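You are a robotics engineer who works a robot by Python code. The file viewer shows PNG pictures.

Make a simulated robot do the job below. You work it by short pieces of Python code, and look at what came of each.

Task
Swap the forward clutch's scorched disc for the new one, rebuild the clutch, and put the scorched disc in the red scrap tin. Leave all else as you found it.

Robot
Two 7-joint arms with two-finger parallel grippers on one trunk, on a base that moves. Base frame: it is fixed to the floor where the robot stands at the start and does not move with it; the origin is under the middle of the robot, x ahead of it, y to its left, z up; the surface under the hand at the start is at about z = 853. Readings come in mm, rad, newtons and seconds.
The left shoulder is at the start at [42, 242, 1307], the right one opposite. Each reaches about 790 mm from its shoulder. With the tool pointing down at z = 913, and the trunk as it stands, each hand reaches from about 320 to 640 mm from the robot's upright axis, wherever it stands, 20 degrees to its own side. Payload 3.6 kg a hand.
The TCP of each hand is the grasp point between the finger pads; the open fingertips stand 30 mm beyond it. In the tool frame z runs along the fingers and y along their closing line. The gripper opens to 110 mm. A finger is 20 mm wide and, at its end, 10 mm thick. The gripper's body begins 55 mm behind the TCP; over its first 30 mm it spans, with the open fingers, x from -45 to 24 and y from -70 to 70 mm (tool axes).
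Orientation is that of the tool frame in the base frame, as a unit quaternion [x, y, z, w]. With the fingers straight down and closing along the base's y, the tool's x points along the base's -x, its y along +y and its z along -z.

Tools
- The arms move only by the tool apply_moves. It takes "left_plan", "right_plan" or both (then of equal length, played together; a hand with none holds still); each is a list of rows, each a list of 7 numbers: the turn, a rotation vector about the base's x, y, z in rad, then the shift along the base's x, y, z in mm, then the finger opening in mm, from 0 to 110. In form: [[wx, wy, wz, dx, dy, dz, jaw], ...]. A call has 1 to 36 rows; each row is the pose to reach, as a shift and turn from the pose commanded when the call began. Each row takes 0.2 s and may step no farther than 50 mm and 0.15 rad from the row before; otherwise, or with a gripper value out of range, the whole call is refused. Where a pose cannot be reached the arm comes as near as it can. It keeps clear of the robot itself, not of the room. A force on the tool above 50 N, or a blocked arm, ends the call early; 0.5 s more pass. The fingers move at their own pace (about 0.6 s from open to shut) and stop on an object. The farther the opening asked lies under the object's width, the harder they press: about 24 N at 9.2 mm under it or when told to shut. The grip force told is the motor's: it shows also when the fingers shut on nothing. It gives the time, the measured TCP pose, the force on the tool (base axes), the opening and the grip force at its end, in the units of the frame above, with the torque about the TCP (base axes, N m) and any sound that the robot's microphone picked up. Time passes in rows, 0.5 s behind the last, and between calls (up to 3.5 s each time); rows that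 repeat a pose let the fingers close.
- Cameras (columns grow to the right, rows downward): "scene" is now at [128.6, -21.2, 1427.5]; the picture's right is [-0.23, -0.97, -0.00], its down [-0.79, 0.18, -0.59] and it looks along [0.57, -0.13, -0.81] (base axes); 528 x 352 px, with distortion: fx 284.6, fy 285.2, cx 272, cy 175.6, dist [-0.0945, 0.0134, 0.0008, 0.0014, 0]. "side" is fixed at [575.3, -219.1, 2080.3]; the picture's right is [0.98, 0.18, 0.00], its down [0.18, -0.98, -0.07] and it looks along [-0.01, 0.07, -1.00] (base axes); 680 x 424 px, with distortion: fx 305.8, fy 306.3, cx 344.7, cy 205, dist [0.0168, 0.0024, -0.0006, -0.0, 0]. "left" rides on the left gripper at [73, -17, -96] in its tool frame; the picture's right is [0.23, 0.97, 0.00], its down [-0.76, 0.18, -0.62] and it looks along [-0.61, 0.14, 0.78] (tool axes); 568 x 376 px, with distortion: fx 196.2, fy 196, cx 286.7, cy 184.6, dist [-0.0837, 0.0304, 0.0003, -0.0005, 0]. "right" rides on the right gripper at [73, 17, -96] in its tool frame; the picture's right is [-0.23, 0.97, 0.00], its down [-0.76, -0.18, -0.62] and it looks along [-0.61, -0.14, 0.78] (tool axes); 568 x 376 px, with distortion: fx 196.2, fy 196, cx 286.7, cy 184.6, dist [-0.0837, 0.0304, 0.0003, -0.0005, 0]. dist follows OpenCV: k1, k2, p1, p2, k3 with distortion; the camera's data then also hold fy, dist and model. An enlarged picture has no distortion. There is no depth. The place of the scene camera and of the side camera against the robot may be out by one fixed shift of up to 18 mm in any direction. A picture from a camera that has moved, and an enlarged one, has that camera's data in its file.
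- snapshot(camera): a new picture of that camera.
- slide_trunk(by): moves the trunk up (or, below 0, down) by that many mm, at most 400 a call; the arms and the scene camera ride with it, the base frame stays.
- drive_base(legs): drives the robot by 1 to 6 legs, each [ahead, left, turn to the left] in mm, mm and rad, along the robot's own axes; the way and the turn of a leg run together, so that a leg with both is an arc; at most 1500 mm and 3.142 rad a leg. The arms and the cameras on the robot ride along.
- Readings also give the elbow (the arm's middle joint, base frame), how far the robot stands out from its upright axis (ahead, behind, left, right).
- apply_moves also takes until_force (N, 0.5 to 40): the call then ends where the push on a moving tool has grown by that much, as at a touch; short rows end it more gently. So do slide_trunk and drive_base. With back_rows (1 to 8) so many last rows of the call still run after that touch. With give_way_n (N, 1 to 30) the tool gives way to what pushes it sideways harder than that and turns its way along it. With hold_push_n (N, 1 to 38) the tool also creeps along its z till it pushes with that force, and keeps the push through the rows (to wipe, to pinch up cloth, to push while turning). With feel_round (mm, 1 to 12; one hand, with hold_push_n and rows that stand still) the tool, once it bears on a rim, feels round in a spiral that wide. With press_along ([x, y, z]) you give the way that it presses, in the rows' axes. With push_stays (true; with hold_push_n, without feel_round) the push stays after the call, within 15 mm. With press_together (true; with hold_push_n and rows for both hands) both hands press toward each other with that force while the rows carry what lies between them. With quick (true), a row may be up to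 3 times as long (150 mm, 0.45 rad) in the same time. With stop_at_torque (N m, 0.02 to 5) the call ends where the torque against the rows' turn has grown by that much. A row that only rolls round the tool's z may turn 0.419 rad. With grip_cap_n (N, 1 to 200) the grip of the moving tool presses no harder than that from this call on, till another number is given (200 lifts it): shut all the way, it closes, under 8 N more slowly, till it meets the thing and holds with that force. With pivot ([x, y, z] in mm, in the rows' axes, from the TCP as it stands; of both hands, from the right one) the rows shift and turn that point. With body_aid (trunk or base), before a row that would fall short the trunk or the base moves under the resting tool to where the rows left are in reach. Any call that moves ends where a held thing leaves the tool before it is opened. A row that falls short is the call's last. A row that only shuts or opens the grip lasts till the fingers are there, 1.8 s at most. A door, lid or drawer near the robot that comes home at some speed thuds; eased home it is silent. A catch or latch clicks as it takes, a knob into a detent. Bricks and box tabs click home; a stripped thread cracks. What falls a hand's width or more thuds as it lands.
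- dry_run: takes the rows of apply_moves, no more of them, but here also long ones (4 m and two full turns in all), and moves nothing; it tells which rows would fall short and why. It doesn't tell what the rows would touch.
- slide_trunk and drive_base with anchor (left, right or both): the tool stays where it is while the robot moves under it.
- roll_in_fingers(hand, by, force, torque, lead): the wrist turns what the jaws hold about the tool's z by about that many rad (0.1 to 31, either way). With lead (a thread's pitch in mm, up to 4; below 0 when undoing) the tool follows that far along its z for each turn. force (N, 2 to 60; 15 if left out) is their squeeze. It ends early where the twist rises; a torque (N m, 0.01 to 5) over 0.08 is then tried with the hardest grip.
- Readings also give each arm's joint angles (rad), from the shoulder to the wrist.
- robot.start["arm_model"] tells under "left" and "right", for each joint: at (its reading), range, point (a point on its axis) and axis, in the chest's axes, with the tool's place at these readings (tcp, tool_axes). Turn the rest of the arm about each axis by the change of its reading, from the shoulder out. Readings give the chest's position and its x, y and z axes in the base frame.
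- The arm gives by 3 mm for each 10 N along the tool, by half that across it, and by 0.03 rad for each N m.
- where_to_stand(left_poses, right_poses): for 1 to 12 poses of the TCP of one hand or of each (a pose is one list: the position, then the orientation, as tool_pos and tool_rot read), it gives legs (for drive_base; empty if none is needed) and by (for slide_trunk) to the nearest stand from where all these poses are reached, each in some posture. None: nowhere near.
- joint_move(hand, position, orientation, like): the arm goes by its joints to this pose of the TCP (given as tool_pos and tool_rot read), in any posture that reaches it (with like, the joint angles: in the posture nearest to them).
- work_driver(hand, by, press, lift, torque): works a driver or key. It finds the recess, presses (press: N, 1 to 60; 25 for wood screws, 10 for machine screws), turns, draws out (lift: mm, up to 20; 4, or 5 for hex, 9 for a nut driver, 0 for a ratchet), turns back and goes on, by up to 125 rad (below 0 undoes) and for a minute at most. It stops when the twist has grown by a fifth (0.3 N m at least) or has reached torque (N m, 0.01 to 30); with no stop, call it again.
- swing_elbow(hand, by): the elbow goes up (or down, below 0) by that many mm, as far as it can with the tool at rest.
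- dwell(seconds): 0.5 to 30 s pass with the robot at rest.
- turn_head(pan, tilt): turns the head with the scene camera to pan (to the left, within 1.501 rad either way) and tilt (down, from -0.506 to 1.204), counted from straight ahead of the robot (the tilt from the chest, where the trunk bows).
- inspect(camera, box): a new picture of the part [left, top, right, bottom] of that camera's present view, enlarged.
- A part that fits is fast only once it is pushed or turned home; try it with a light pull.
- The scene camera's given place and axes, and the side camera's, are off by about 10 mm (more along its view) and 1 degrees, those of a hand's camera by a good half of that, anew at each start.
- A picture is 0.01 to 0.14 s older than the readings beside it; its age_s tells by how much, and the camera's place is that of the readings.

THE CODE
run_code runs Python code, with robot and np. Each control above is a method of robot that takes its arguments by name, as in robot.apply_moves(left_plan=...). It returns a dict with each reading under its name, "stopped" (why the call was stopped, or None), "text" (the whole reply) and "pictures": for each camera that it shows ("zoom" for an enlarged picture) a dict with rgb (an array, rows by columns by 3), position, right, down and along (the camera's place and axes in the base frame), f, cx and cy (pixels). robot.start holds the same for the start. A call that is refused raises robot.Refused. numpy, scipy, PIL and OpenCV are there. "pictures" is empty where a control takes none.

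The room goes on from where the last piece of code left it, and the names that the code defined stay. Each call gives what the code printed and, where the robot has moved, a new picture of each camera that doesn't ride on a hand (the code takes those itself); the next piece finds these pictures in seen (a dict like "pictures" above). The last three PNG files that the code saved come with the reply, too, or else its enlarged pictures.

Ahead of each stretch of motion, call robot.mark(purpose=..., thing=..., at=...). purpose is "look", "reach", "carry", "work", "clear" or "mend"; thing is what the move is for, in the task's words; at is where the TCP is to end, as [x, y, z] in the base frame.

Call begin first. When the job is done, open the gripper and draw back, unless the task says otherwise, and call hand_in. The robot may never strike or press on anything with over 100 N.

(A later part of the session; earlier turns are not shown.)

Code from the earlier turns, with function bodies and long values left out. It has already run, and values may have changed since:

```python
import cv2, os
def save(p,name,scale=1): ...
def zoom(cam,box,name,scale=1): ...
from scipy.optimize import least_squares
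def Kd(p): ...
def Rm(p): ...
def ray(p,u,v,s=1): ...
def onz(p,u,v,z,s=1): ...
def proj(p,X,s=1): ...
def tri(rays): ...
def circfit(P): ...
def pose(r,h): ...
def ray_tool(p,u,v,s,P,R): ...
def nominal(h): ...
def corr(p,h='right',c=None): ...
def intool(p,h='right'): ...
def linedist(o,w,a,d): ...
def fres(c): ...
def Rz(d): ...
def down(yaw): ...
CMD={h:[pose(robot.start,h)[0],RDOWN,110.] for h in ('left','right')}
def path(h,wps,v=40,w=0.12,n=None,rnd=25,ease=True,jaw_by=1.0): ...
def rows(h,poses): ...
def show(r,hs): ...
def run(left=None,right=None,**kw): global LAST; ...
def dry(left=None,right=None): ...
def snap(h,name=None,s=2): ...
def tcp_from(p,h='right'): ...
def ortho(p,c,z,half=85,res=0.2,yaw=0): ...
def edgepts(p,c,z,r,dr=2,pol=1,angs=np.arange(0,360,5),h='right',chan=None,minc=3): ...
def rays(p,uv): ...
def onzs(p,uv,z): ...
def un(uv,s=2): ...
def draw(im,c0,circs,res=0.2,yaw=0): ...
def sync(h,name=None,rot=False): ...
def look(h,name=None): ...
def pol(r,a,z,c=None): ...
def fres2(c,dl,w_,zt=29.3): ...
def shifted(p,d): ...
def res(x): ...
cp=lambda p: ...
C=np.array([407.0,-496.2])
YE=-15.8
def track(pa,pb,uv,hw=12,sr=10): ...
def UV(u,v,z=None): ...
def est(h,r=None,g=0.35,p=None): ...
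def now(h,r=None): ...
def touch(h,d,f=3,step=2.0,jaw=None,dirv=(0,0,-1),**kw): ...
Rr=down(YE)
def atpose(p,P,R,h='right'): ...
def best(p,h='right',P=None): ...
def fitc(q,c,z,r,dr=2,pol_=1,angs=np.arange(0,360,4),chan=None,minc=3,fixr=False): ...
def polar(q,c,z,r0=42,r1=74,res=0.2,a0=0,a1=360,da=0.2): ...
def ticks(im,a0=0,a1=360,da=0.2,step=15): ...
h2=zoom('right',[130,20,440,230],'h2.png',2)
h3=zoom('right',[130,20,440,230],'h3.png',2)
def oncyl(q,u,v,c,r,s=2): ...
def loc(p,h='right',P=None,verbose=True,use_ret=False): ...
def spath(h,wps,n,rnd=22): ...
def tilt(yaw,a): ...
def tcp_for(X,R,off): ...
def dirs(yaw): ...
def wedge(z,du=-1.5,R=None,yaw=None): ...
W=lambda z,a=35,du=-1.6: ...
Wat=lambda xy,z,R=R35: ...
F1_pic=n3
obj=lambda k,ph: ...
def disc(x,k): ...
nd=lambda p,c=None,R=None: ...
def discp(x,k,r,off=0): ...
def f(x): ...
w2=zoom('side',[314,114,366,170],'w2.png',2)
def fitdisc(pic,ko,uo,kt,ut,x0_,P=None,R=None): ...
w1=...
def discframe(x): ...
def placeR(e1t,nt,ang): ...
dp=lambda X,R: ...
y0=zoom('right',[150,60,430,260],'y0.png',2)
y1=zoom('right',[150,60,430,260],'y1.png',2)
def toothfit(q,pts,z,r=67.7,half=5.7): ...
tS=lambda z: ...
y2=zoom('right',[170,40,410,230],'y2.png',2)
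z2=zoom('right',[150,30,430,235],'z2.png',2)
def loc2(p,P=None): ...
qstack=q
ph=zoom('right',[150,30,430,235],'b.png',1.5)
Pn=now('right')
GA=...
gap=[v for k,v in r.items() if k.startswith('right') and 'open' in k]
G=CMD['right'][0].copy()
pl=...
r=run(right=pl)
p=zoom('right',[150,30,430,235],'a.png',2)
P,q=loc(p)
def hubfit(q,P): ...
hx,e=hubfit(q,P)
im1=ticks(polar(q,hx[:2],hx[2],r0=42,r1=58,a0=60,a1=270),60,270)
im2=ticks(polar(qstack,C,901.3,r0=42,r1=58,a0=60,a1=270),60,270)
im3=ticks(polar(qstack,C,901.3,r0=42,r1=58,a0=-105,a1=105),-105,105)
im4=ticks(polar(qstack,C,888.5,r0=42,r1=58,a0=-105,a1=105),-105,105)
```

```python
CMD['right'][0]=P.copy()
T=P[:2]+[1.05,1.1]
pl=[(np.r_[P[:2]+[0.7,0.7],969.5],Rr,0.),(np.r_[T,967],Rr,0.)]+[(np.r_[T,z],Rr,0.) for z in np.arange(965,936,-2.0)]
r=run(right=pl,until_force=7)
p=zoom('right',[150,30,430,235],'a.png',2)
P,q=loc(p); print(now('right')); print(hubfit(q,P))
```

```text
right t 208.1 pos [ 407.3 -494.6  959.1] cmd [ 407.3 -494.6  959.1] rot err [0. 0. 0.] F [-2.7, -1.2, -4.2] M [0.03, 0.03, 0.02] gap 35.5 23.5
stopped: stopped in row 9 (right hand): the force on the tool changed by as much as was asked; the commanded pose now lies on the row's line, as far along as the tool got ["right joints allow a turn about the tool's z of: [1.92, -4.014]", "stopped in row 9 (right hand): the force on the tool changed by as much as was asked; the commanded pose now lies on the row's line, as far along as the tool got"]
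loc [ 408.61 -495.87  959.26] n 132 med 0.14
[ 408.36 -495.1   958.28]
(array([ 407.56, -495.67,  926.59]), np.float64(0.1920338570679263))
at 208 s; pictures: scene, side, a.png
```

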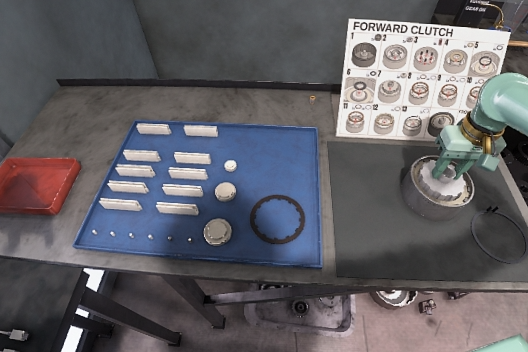

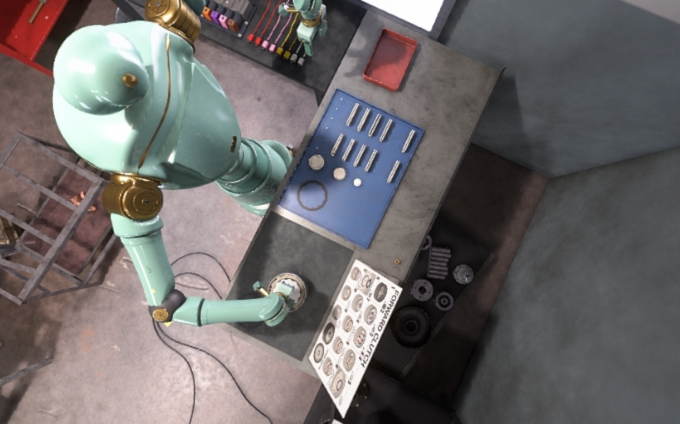

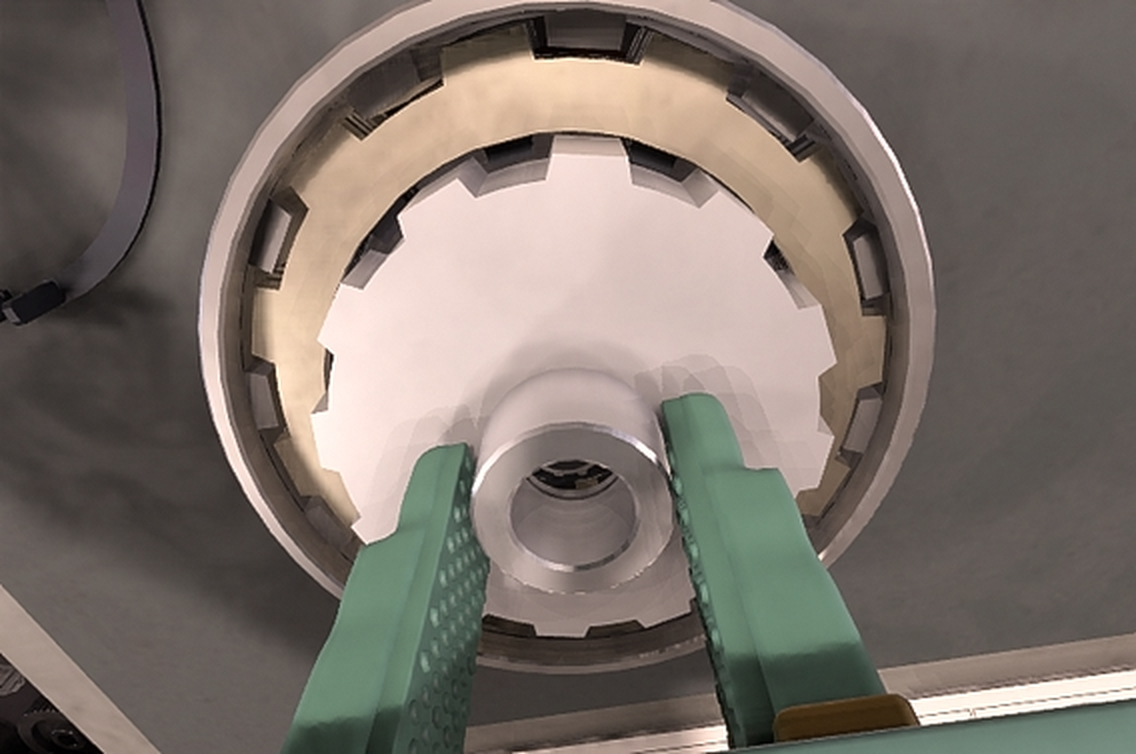

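```python
CMD['right']=[P.copy(),Rr,0.]
T=P[:2]+[-0.9,-0.6]
pl=[(np.r_[T,P[2]+0.3],Rr,0.),(np.r_[T,P[2]-0.5],Rr,0.)]+[(np.r_[T,z],Rr,0.) for z in np.arange(957.5,936,-1.5)]
r=run(right=pl,until_force=8)
p=zoom('right',[150,30,430,235],'a.png',2)
P,q=loc(p); print(now('right')); print(hubfit(q,P))
```

```text
right t 211.8 pos [ 407.3 -496.1  943.9] cmd [ 407.3 -496.1  943.9] rot err [0. 0. 0.] F [-0.7, 1.0, -3.0] M [-0.02, 0.04, 0.04] gap 35.5 23.9
stopped: stopped in row 16 (right hand): the force on the tool changed by as much as was asked; the commanded pose now lies on the row's line, as far along as the tool got ["right joints allow a turn about the tool's z of: [1.92, -4.014]", "stopped in row 16 (right hand): the force on the tool changed by as much as was asked; the commanded pose now lies on the row's line, as far along as the tool got"]
loc [ 407.46 -496.12  943.43] n 134 med 0.11
[ 407.07 -495.32  943.52]
(array([ 406.49, -496.17,  910.38]), np.float64(0.1320365168101958))
at 212 s; pictures: scene, side, a.png
```

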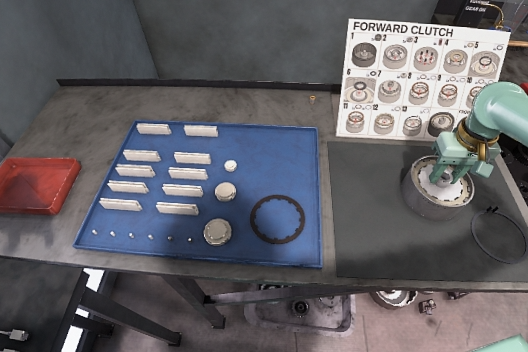

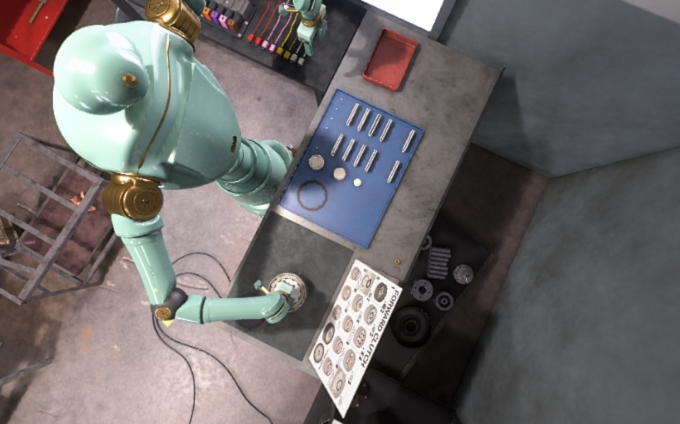

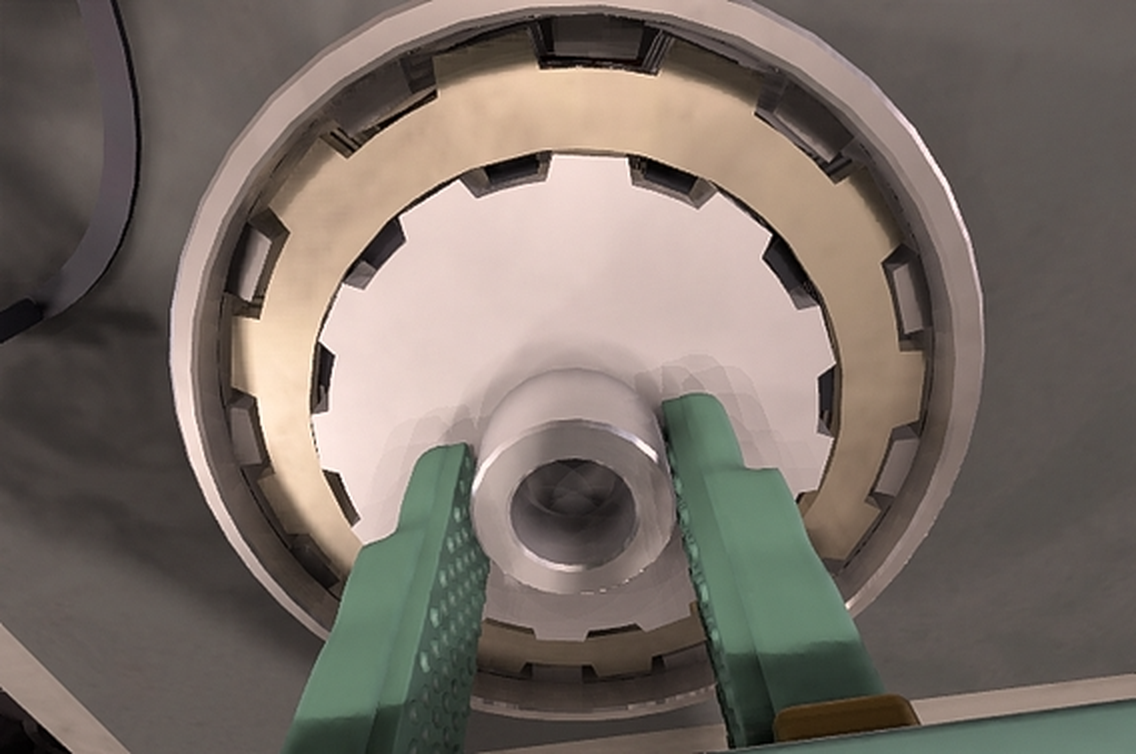

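```python
CMD['right']=[P.copy(),Rr,0.]
robot.mark(purpose='work',thing='clutch hub',at=[C[0]+1,C[1],939.2])
seq=[((0.4,0.5,0.2),0.0),((0.6,0.9,0.0),0.8),((0.6,0.9,-0.6),1.6),((0.6,0.7,-1.0),0.4),((0.6,0.6,-1.4),-1.0),((0.6,0.5,-2.0),0),((0.6,0.3,-3.2),0),((0.6,0.2,-4.4),0),((0.6,0.2,-5.6),0)]
pl=[(P+np.array(d),down(YE+a),0.) for d,a in seq]
r=run(right=pl,until_force=10)
p=zoom('right',[150,30,430,235],'a.png',2)
P,q=loc(p); print(now('right')); print(hubfit(q,P))
```

```text
right t 214.3 pos [ 407.1 -495.8  943.4] cmd [ 407.1 -495.8  943.4] rot err [0. 0. 0.] F [-2.9, -0.9, -3.6] M [-0.04, 0.04, -0.01] gap 35.5 24.5
stopped: stopped in row 9 (right hand): the force on the tool changed by as much as was asked; the commanded pose now lies on the row's line, as far along as the tool got ["right joints allow a turn about the tool's z of: [1.92, -4.014]", "stopped in row 9 (right hand): the force on the tool changed by as much as was asked; the commanded pose now lies on the row's line, as far along as the tool got"]
loc [ 407.06 -495.77  942.87] n 135 med 0.13
[ 406.54 -494.99  942.45]
(array([ 406.21, -495.86,  909.58]), np.float64(0.15382942834165192))
at 214 s; pictures: scene, side, a.png
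```

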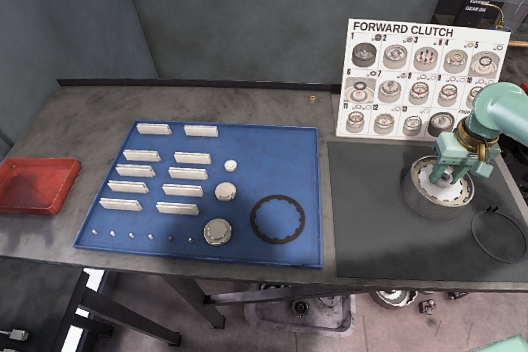

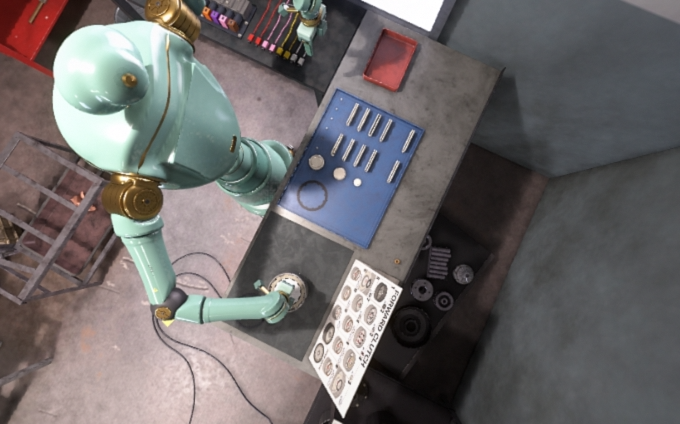

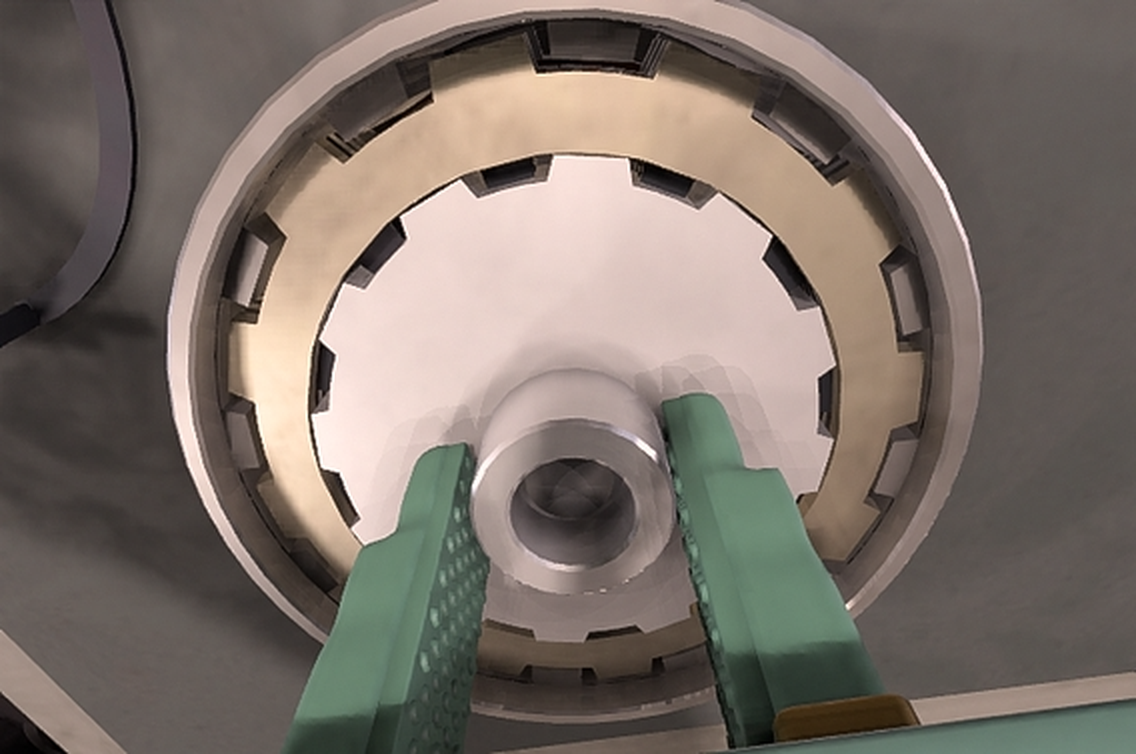

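```python
def loc_old(p):
    P,R=tcp_from(p,'right')[:2]
    P=np.array(P,float)
    for dr in (3,1.2):
        q=atpose(p,P,R)
        uv=edgepts(q,C,918.3,72.5,dr,-1,np.arange(0,360,2),h=None,minc=6)
        def f(d):
            X=onzs(shifted(q,d),uv,918.3); return np.linalg.norm(X[:,:2]-C,axis=1)-72.5
        s=least_squares(lambda d:np.r_[f(d),d*0.02],np.zeros(3),loss='cauchy',f_scale=0.2); P=P+s.x
    return P,atpose(p,P,R),len(uv)
for n in ['x0','x1','x2','y0','y1','y2','z0','z1','z2','z3','m3','m4','m5','n0','n1']:
    pp=globals()[n]
    try: print(n,np.round(tcp_from(pp,'right')[0],1),pp['rgb'].shape,round(pp['f']))
    except Exception as e: print(n,e)
```

```text
x0 [444.6 114.4 923.7] (377, 568, 3) 350
x1 [467.5 108.5 926.4] (377, 568, 3) 350
x2 [468.9 108.  979.8] (377, 568, 3) 350
y0 [ 416.8 -498.8  956.9] (377, 568, 3) 350
y1 [ 416.9 -497.3  922.2] (377, 568, 3) 350
y2 [ 405.  -495.   956.7] (377, 568, 3) 369
z0 [ 361.5 -316.6  906.9] (377, 568, 3) 340
z1 [ 359.  -314.6  899.4] (377, 568, 3) 340
z2 [ 407.8 -498.5  953.2] (377, 568, 3) 340
z3 [ 359.1 -314.7  899.4] (377, 568, 3) 1282
m3 [ 360.  -317.2  883.4] (377, 568, 3) 340
m4 [ 573.6 -209.3 1958.9] (423, 680, 3) 2825
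m5 [ 360.  -317.2  883.5] (377, 568, 3) 1282
n0 [ 396.7 -495.   913.8] (377, 568, 3) 350
n1 [ 198.8  -37.6 1331.6] (354, 528, 3) 1208
at 214 s; pictures: none, as the robot has not moved
```

```python
Py,qy,n=loc_old(y2); print(Py,n)
im=ortho(qy,C,887.8,half=72,res=0.14)
im=draw(im,C,[(C,48.7,(0,255,0)),(C,52.5,(255,0,0)),(C,62.5,(0,255,255))],res=0.14); save(im,'a.png')
```

```text
[ 405.49 -497.52  957.34] 124
at 214 s; pictures: a.png
```

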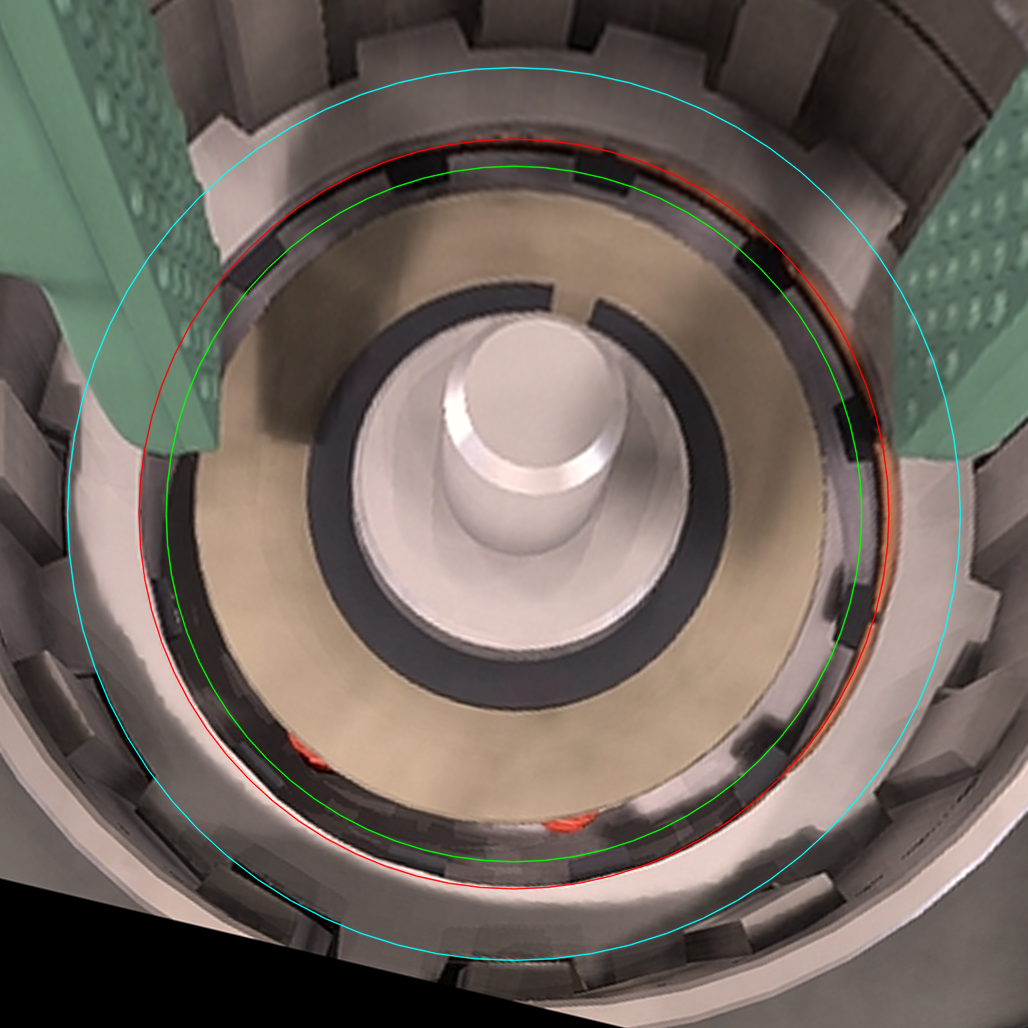

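```python
def pp_(q,z,a0,a1):
    im=polar(q,C,z,r0=43,r1=56,res=0.08,a0=a0,a1=a1,da=0.15)
    im=np.clip((im/255.)**0.6*255*1.2,0,255).astype('u1').copy()
    for rr,col in ((48.7,(0,255,0)),(47.85,(255,0,0))):
        y=int((56-rr)/0.08); im[y,::4]=col
    return ticks(im,a0,a1,da=0.15)
save(np.vstack([pp_(qy,887.8,-120,60),pp_(qy,887.8,60,240),pp_(qstack,887.8,-120,60),pp_(qstack,887.8,60,240)]),'a.png',1.2)
```

```text
at 214 s; pictures: a.png
```

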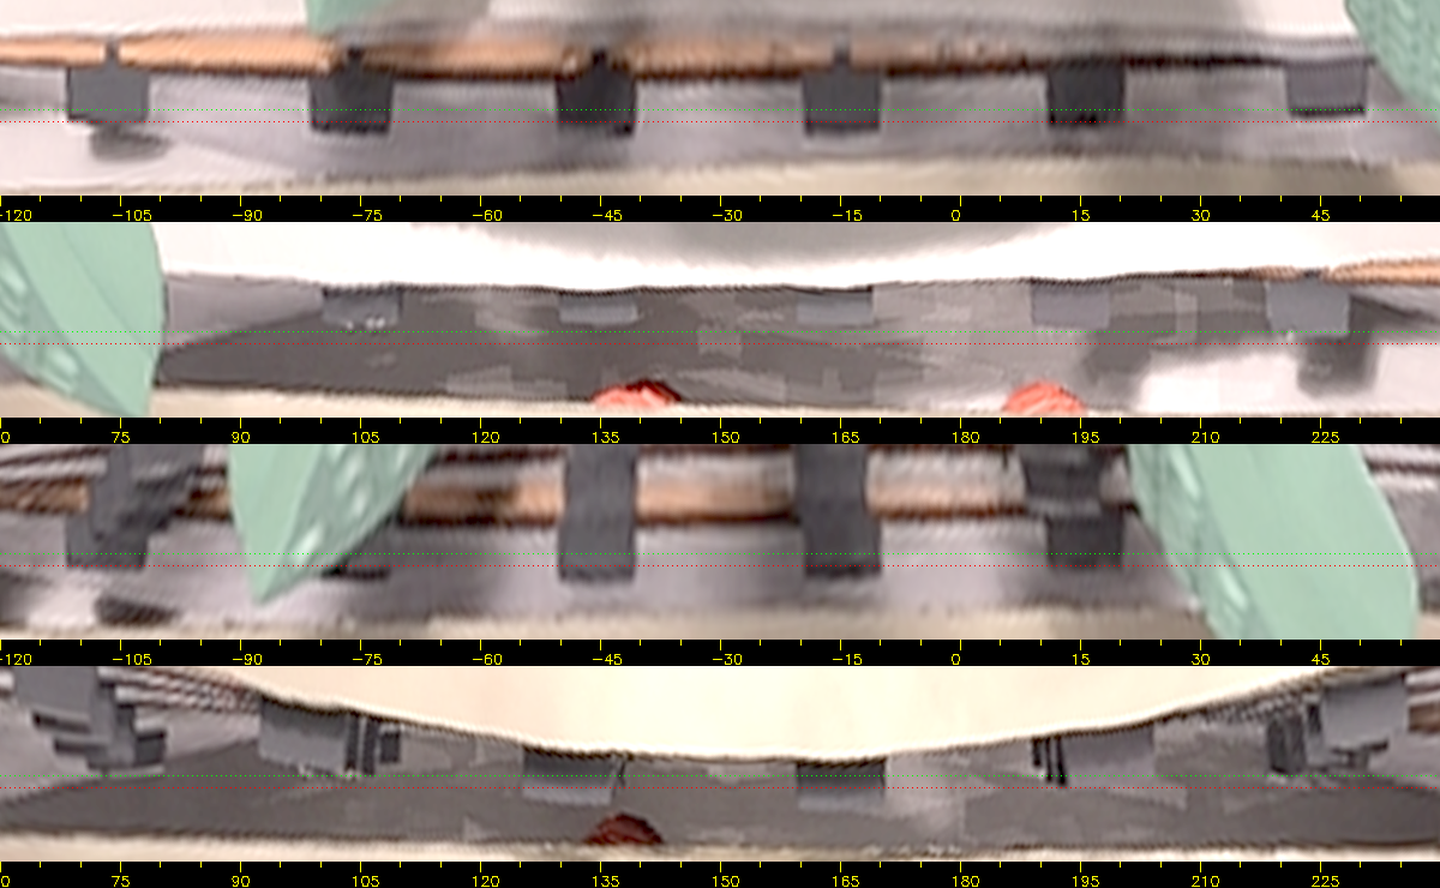

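```python
CMD['right']=[P.copy(),Rr,0.]
P_b=P.copy()
seq=[((0,0),1.5),((0.1,-0.1),3.5),((0.2,-0.2),4.5),((0.3,-0.3),2),((0.4,-0.4),-1.5),((0.5,-0.4),-4.5),((0.5,-0.4),-2),((0.5,-0.4),1),((0.5,-0.4),2),((0.5,-0.4),0)]
pl=[(P+np.r_[d,0],down(YE+a),0.) for d,a in seq]
r=run(right=pl,hold_push_n=4)
print(r['text'][-600:])
p=zoom('right',[150,30,430,235],'a.png',2)
P,q=loc(p); print(now('right')); print(hubfit(q,P))
```

```text
right t 216.8 pos [ 408.3 -495.6  943.6] cmd [ 407.56 -496.17  942.87] rot err [-0.24 -0.08  0.29] F [-1.9, -1.9, -1.5] M [-0.09, 0.0, 0.04] gap 35.5 24.1
stopped: None ["right joints allow a turn about the tool's z of: [1.92, -3.84]"]
ot: [0.135, 0.991, -0.002, 0.001]
right_ft_force: [-1.9, -1.9, -1.5]
right_moment: [-0.09, 0.0, 0.04]
right_finger_gap: 35.5
right_finger_force: 24.1
right_joint angles: [0.494, 1.141, -0.611, 1.506, 1.702, -1.702, 0.972]
right_elbow: [121.6, -519.5, 1185.5]
right joints allow a turn about the tool's z of: [1.92, -3.84]
trunk travel left (down, up): [-424.0, 339.0]
robot x, y, heading: [0.5, 0.9, -0.002]
stands out: [466.0, 274.0, 610.0, 587.0]
chest position: [21.4, 1.2, 1311.8]
chest axes: [[0.9982, 0.0, -0.0595], [0.0, 1.0, 0.0003], [0.0595, -0.0003, 0.9982]]
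head pan, tilt: [-0.229, 0.944]
loc [ 408.   -495.92  942.86] n 134 med 0.1
[ 408.54 -495.7   942.67]
(array([ 406.53, -495.3 ,  911.34]), np.float64(0.35098699824880875))
at 217 s; pictures: scene, side, a.png
```

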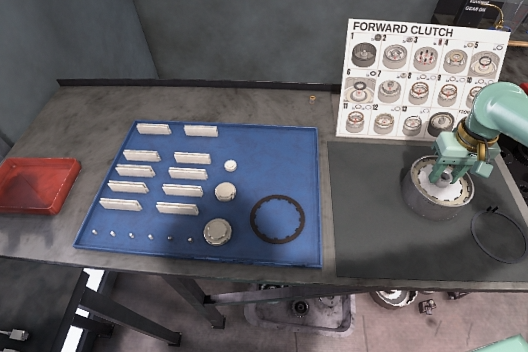

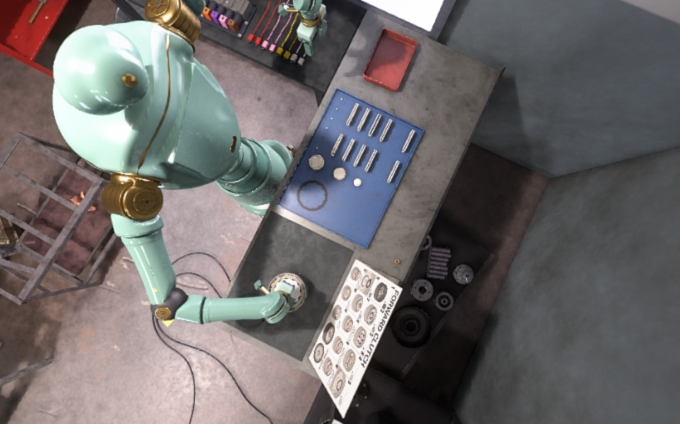

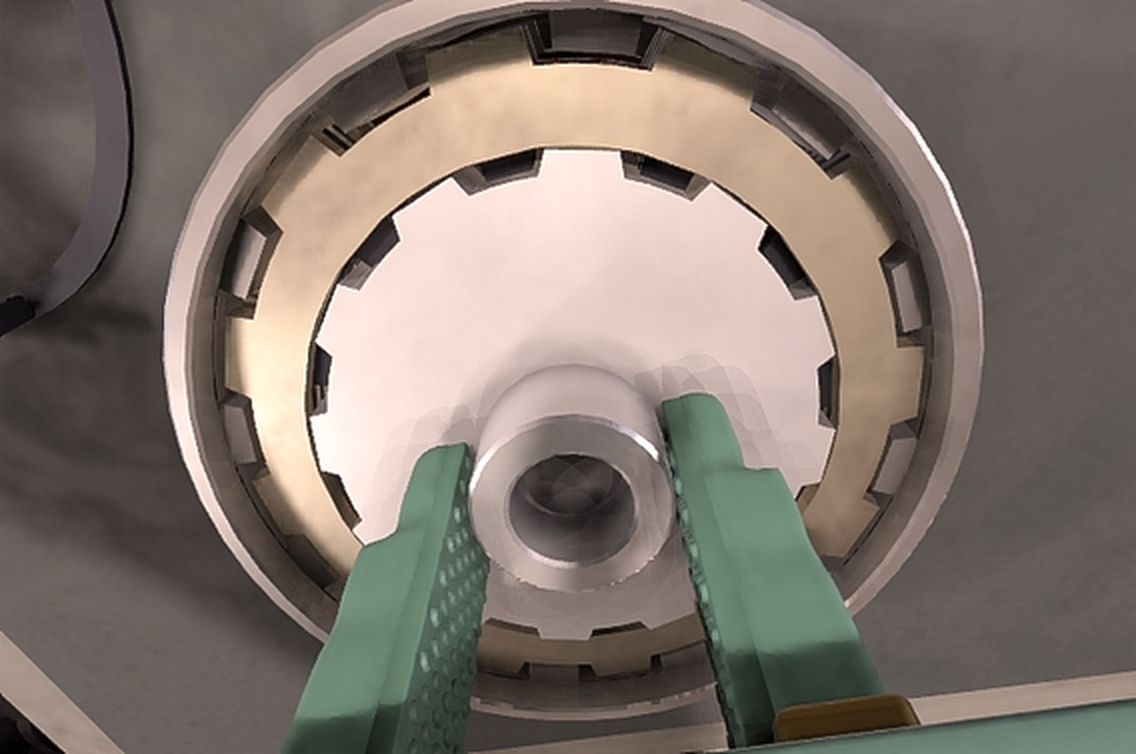

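```python
print(r['right_mean force'] if 'right_mean force' in r else None)
# hub bore lower edge from the picture on the mat (ph, taken with open jaws)
Rn=tcp_from(ph,'right')[1]
qm=atpose(ph,np.array([421.5,-330.15,910.74]),Rn)
ims=[]
for z in (876.2,873.5,871,868):
    im=ortho(qm,np.array([421.5,-329.0]),z,half=20,res=0.1,yaw=YE)
    ims.append(draw(im,np.array([421.5,-329.0]),[(np.array([421.5,-329.0]),10.95,(0,255,0))],res=0.1))
save(np.hstack(ims),'a.png')
# levels of the discs from the oblique picture taken beside the hub
ims=[]
for z in (886.5,888,889.5):
    ims.append(pp_(qy,z,-120,60)); ims.append(pp_(qy,z,60,240))
save(np.vstack(ims),'b.png')
Ph,qh3,n=loc_old(h3); print(Ph)
print('P before',fitc(qh3,C,907,52.5,dr=2,pol_=1,angs=np.arange(120,210,2),fixr=True))
print('P now',fitc(qstack,C,907,52.5,dr=2,pol_=1,angs=np.arange(120,210,2),fixr=True))
```

```text
None
[ 408.71 -498.58  989.93]
P before (array([ 407.05, -496.39,   52.5 ]), 45, 0.07)
P now (array([ 407.6 , -496.33,   52.5 ]), 45, 0.07)
at 217 s; pictures: a.png, b.png
```

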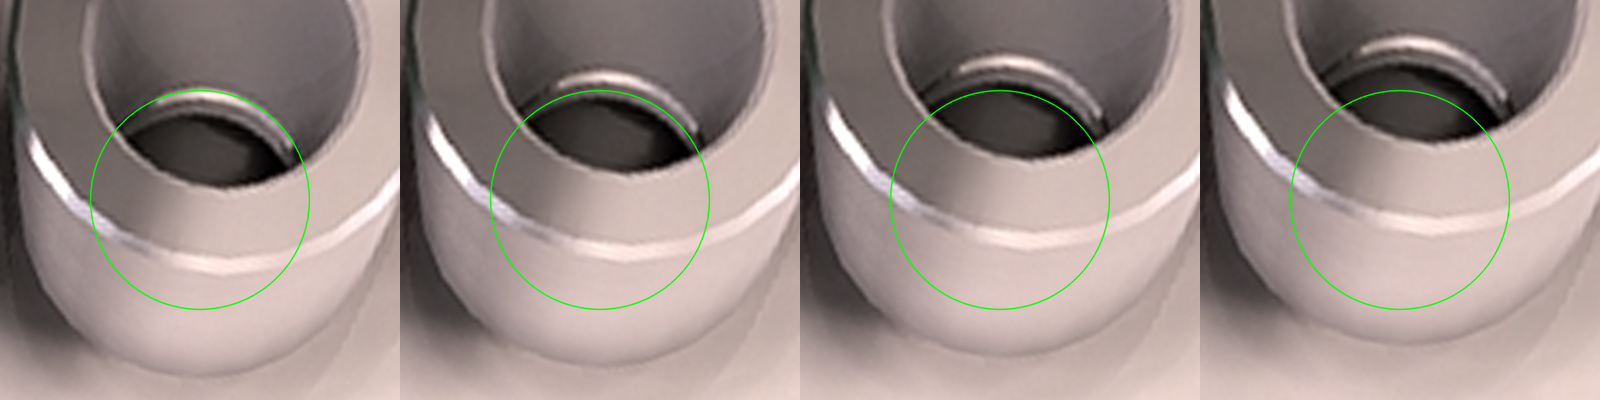

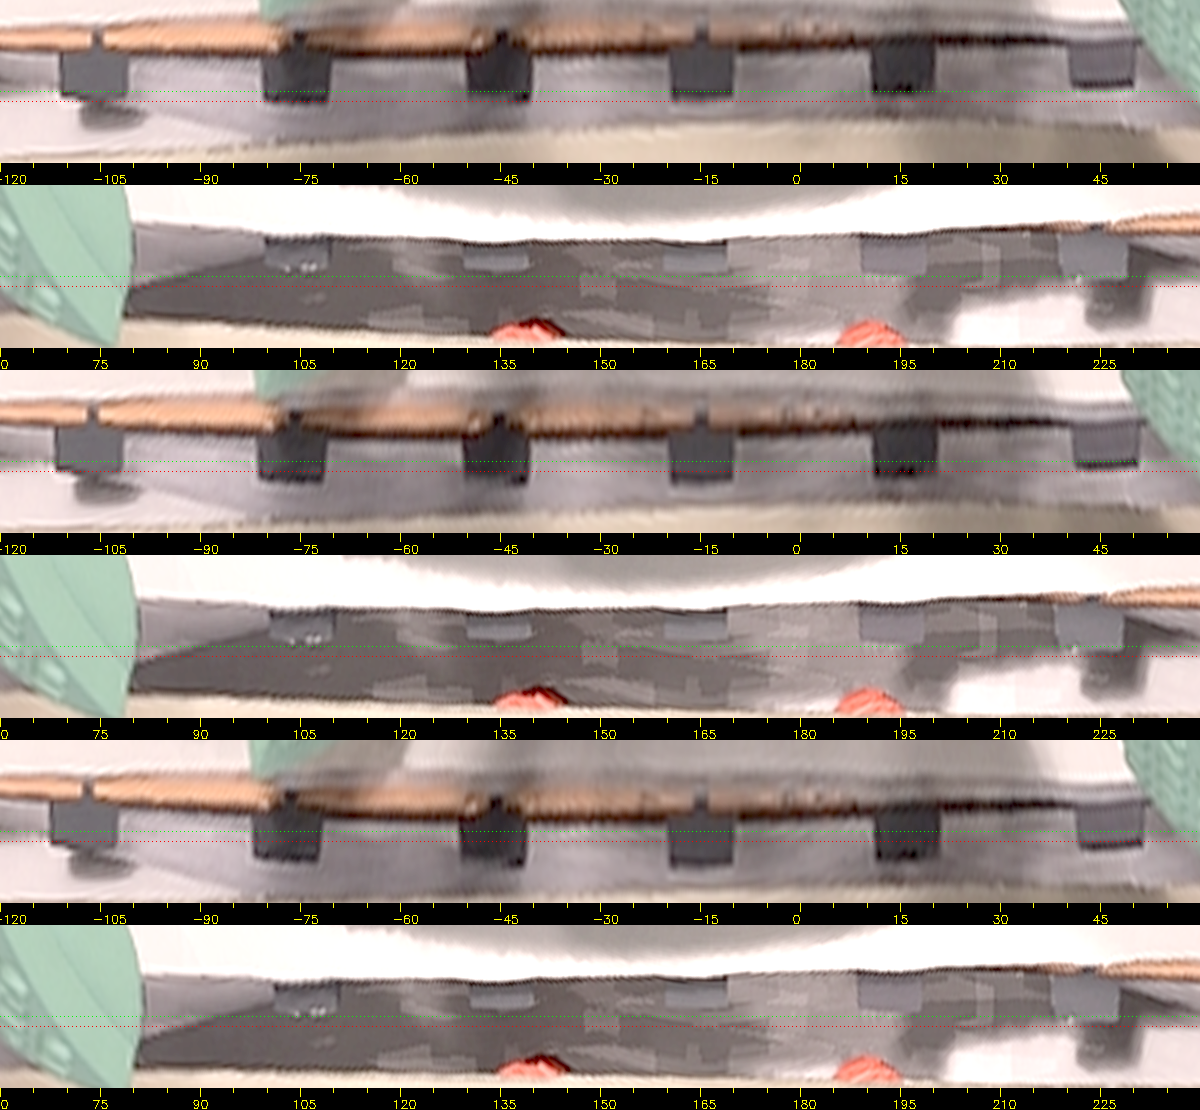

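```python
def cyl(q,r,a0,a1,z0=878,z1=912,res=0.06,da=0.08,c=None):
    c=C if c is None else c
    A,Z=np.meshgrid(np.radians(np.arange(a0,a1,da)),np.arange(z1,z0,-res))
    X=np.c_[c[0]+r*np.cos(A).ravel(),c[1]+r*np.sin(A).ravel(),Z.ravel()]
    uv=proj(q,X).astype('f4')
    im=cv2.remap(q['rgb'],uv[:,0].reshape(A.shape),uv[:,1].reshape(A.shape),cv2.INTER_CUBIC)
    im=np.clip((im/255.)**0.7*255*1.15,0,255).astype('u1').copy()
    for z in range(z0,z1,2):
        y=int((z1-z)/res); cv2.line(im,(0,y),(14,y),(255,255,0),1); cv2.putText(im,str(z),(16,y+4),0,0.4,(255,255,0),1)
    return im
Pz,qz2,n=loc_old(z2)
cands=[k for k in ('e2','e3','e4','e5','g0','g1','g2','g3','h5','k0','k1') ]
for k in cands:
    pp=globals()[k]; print(k,np.round(tcp_from(pp,'right')[0],1),round(pp['f']))
save(np.hstack([cyl(qstack,52.4,-50,10),cyl(qy,52.4,-50,10)]),'a.png')
```

```text
e2 [ 408.8 -497.   957.6] 1286
e3 [ 199.6  -37.6 1328.5] 1981
e4 [ 408.8 -497.   957.6] 427
e5 [ 573.6 -209.3 1958.9] 3093
g0 [ 408.  -495.9  926.2] 340
g1 [ 407.  -494.6  919.1] 340
g2 [ 408.1 -496.2  918.5] 340
g3 [ 408.1 -496.2  918.5] 1282
h5 [ 525.3 -358.3  909.2] 332
k0 [ 407.1 -496.3  919.3] 340
k1 [ 406.9 -496.6  933.3] 340
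at 217 s; pictures: a.png
```

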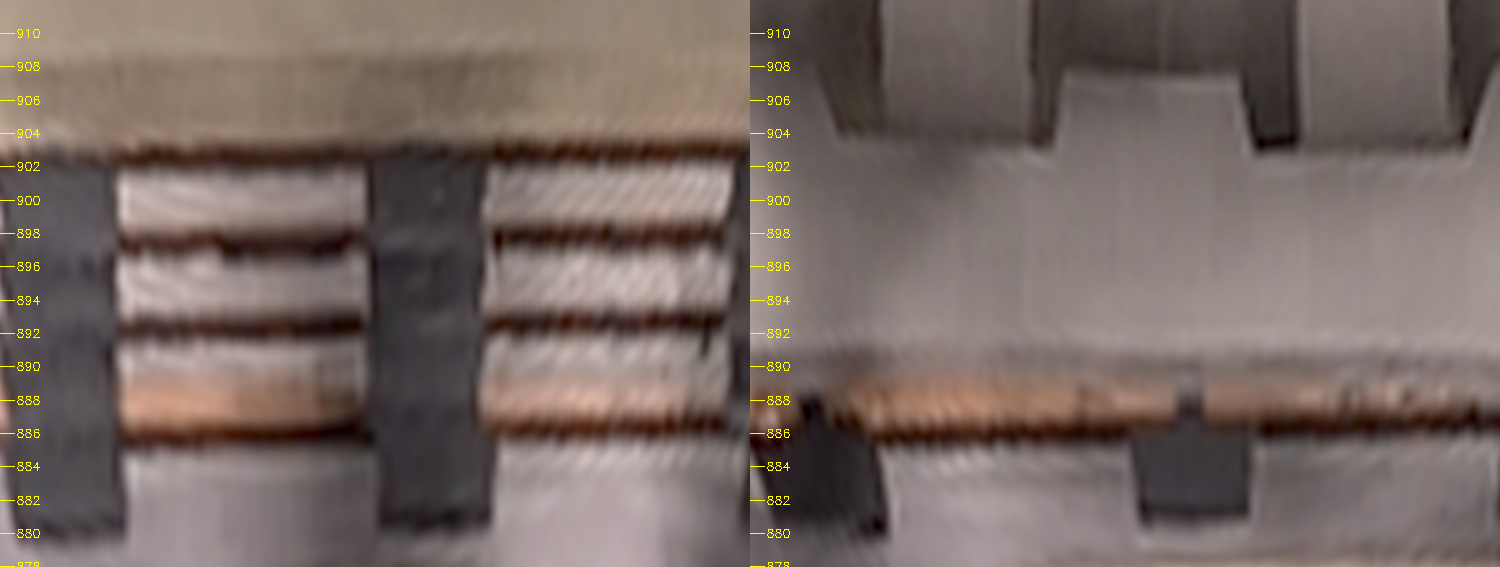

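```python
P2,qh2,n=loc_old(h2); print(P2,n,hubfit(qh2,P2))
for k in ('F1_pic','w1','w2','n2','n2b','n2c','n3','n4','S2_pic','y1','y0'):
    pp=globals()[k]; Pq,Rq=tcp_from(pp,'right')[:2]; print(k,np.round(Pq,1),round(pp['f']),np.round(np.degrees((Rq*Rr.inv()).as_rotvec()),1))
save(np.vstack([np.hstack([w1['rgb'],w2['rgb']]),np.hstack([y0['rgb'],y1['rgb']])]),'a.png',1.3)
save(F1_pic,'b.png',2)
```

```text
[ 408.2  -496.21  939.36] 131 (array([ 406.48, -495.91,  907.2 ]), np.float64(0.12801671734337816))
F1_pic [ 416.  -116.   883.2] 350 [ -4.9 -34.7  14.8]
w1 [ 198.5  -36.9 1332.2] 1219 [  95.   -36.6 -132.9]
w2 [ 573.6 -209.3 1958.9] 2322 [ 35.9  25.6 -48.5]
n2 [ 573.6 -209.3 1958.9] 2825 [ 35.9  25.6 -48.5]
n2b [ 573.6 -209.3 1958.9] 2825 [ 35.9  25.6 -48.5]
n2c [ 573.6 -209.3 1958.9] 2825 [ 35.9  25.6 -48.5]
n3 [ 416.  -116.   883.2] 350 [ -4.9 -34.7  14.8]
n4 [ 396.  -495.8  915.1] 1452 [ -4.5 -35.1  14.8]
S2_pic [ 566.2 -157.8  883.4] 350 [ -5.  -34.6  14.6]
y1 [ 416.9 -497.3  922.2] 350 [ 7.  27.9  2.9]
y0 [ 416.8 -498.8  956.9] 350 [ 7.  28.   2.9]
Traceback (most recent call last):
  File "code107", line 4, in <module>
    save(np.vstack([np.hstack([w1['rgb'],w2['rgb']]),np.hstack([y0['rgb'],y1['rgb']])]),'a.png',1.3)
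                    ~~~~~~~~~^^^^^^^^^^^^^^^^^^^^^^^
ValueError: all the input array dimensions except for the concatenation axis must match exactly, but along dimension 0, the array at index 0 has size 354 and the array at index 1 has size 423
at 217 s; pictures: none, as the robot has not moved
```

```python
hx,e=hubfit(q,P); print(hx,e)
im1=ticks(polar(q,np.array([406.6,-495.8]),910,r0=42,r1=58,a0=60,a1=270),60,270)
im2=ticks(polar(qh2,np.array([406.48,-495.91]),907.2,r0=42,r1=58,a0=60,a1=270),60,270)
save(np.vstack([im1,im2]),'a.png',1.4)
```

```text
[ 406.53 -495.3   911.34] 0.35098699824880875
at 217 s; pictures: a.png
```

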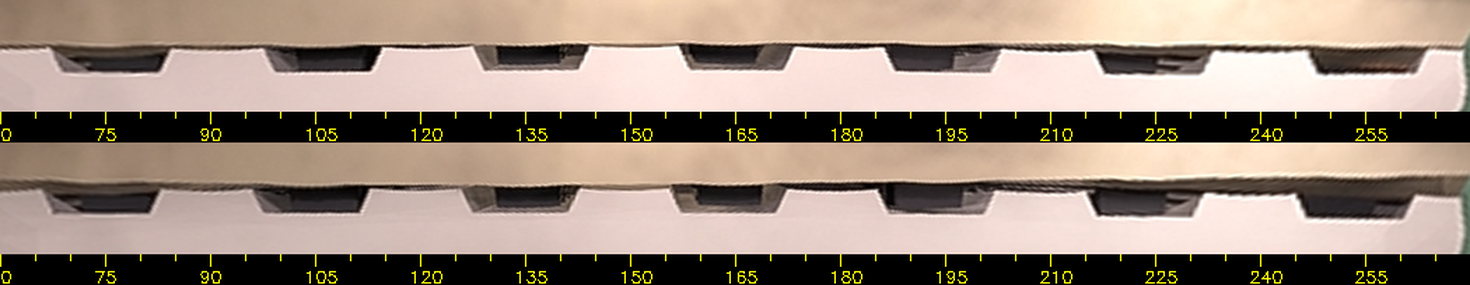

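```python
CMD['right']=[P.copy(),Rr,0.]
seq=[((-0.8,0.4,1.6),-0.3),((-1.8,1.0,1.8),-0.6),((-2.4,1.3,1.6),-0.6),((-2.4,1.3,0.4),-0.6),((-2.4,1.3,-0.8),-1.6),((-2.4,1.3,-1.8),0.2),((-2.2,1.2,-2.8),-0.6),((-1.9,1.0,-3.8),-0.6)]
pl=[(P+np.array(d),down(YE+a),0.) for d,a in seq]
r=run(right=pl,until_force=16)
p=zoom('right',[150,30,430,235],'a.png',2)
P,q=loc(p); print(now('right')); print(hubfit(q,P))
```

```text
right t 218.7 pos [ 405.8 -495.7  942.9] cmd [ 406.1  -494.92  939.06] rot err [-0.28 -0.31  0.07] F [1.9, -4.3, 2.8] M [-0.17, -0.12, 0.01] gap 35.5 24.0
stopped: None ["right joints allow a turn about the tool's z of: [1.92, -4.014]"]
loc [ 407.46 -495.93  942.37] n 132 med 0.11
[ 406.9  -496.    942.84]
(array([ 406.16, -495.86,  909.01]), np.float64(0.16833853540225174))
at 219 s; pictures: scene, side, a.png
```

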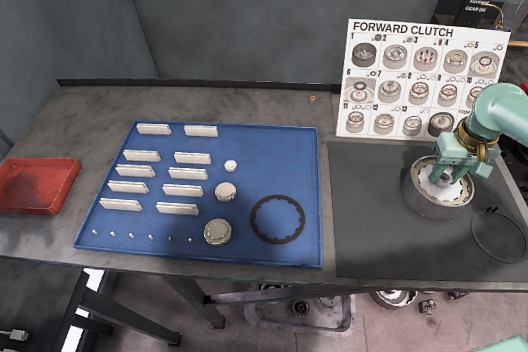

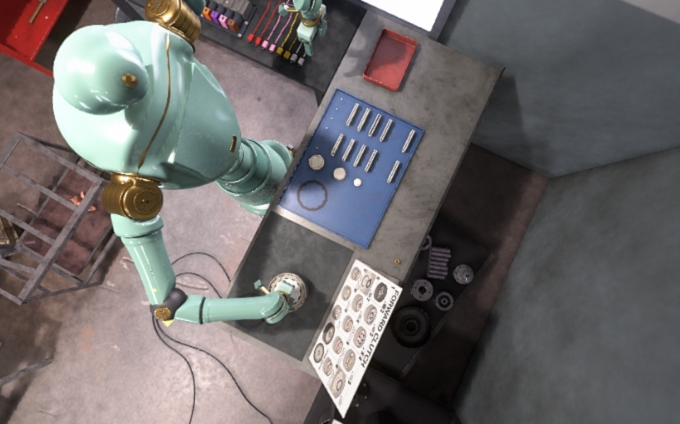

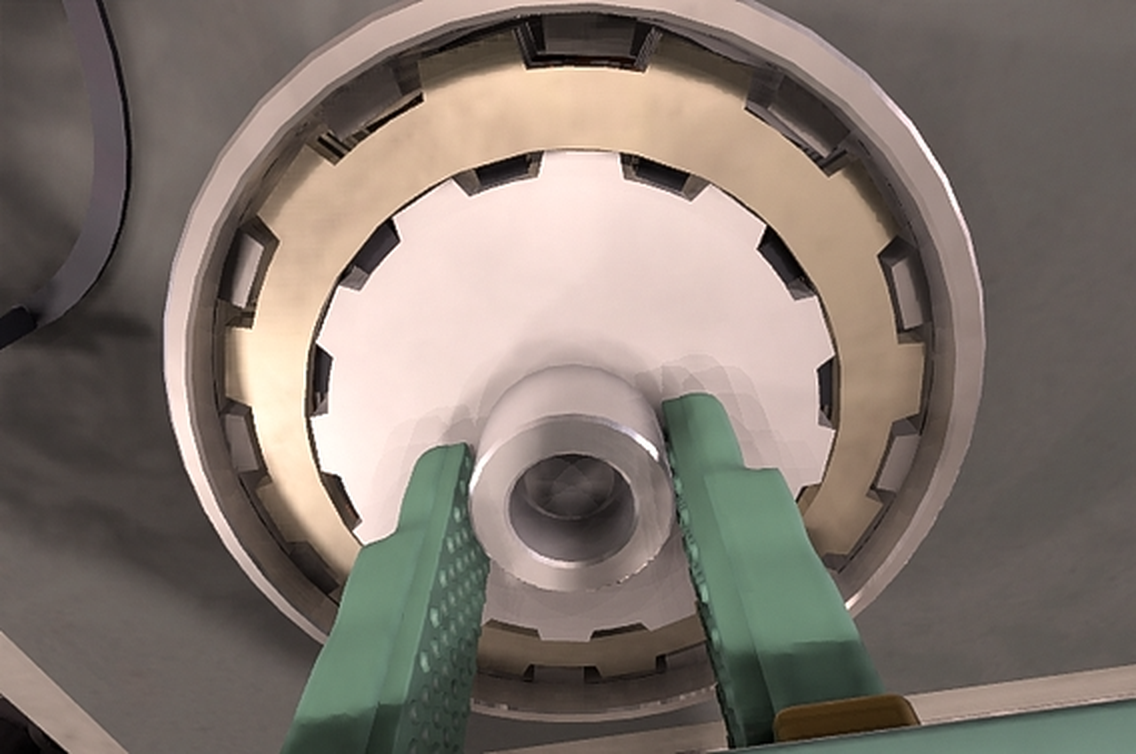

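```python
P0=CMD['right'][0].copy()
seq=[((0.3,-0.5,0),1.5),((0.6,-0.9,0),4),((0.7,-1.0,0),6.5),((0.7,-1.0,0),9),((0.7,-1.0,0),11)]
pl=[(P0+np.array(d),down(YE+a),0.) for d,a in seq]
r=run(right=pl)
p=zoom('right',[150,30,430,235],'a.png',2)
P,q=loc(p); print(now('right'))
im1=ticks(polar(q,np.array([406.5,-495.9]),P[2]-33,r0=42,r1=58,a0=60,a1=270),60,270)
save(im1,'b.png',1.4)
```

```text
right t 220.1 pos [ 407.8 -496.2  942.9] cmd [ 406.8  -495.92  939.06] rot err [-0.46  0.02 -0.13] F [0.9, -0.3, 3.3] M [-0.13, 0.1, -0.1] gap 35.4 23.7
stopped: None ["right joints allow a turn about the tool's z of: [2.269, -3.665]"]
loc [ 408.65 -495.94  941.41] n 134 med 0.14
[ 408.06 -496.    942.2 ]
at 220 s; pictures: scene, side, a.png, b.png
```

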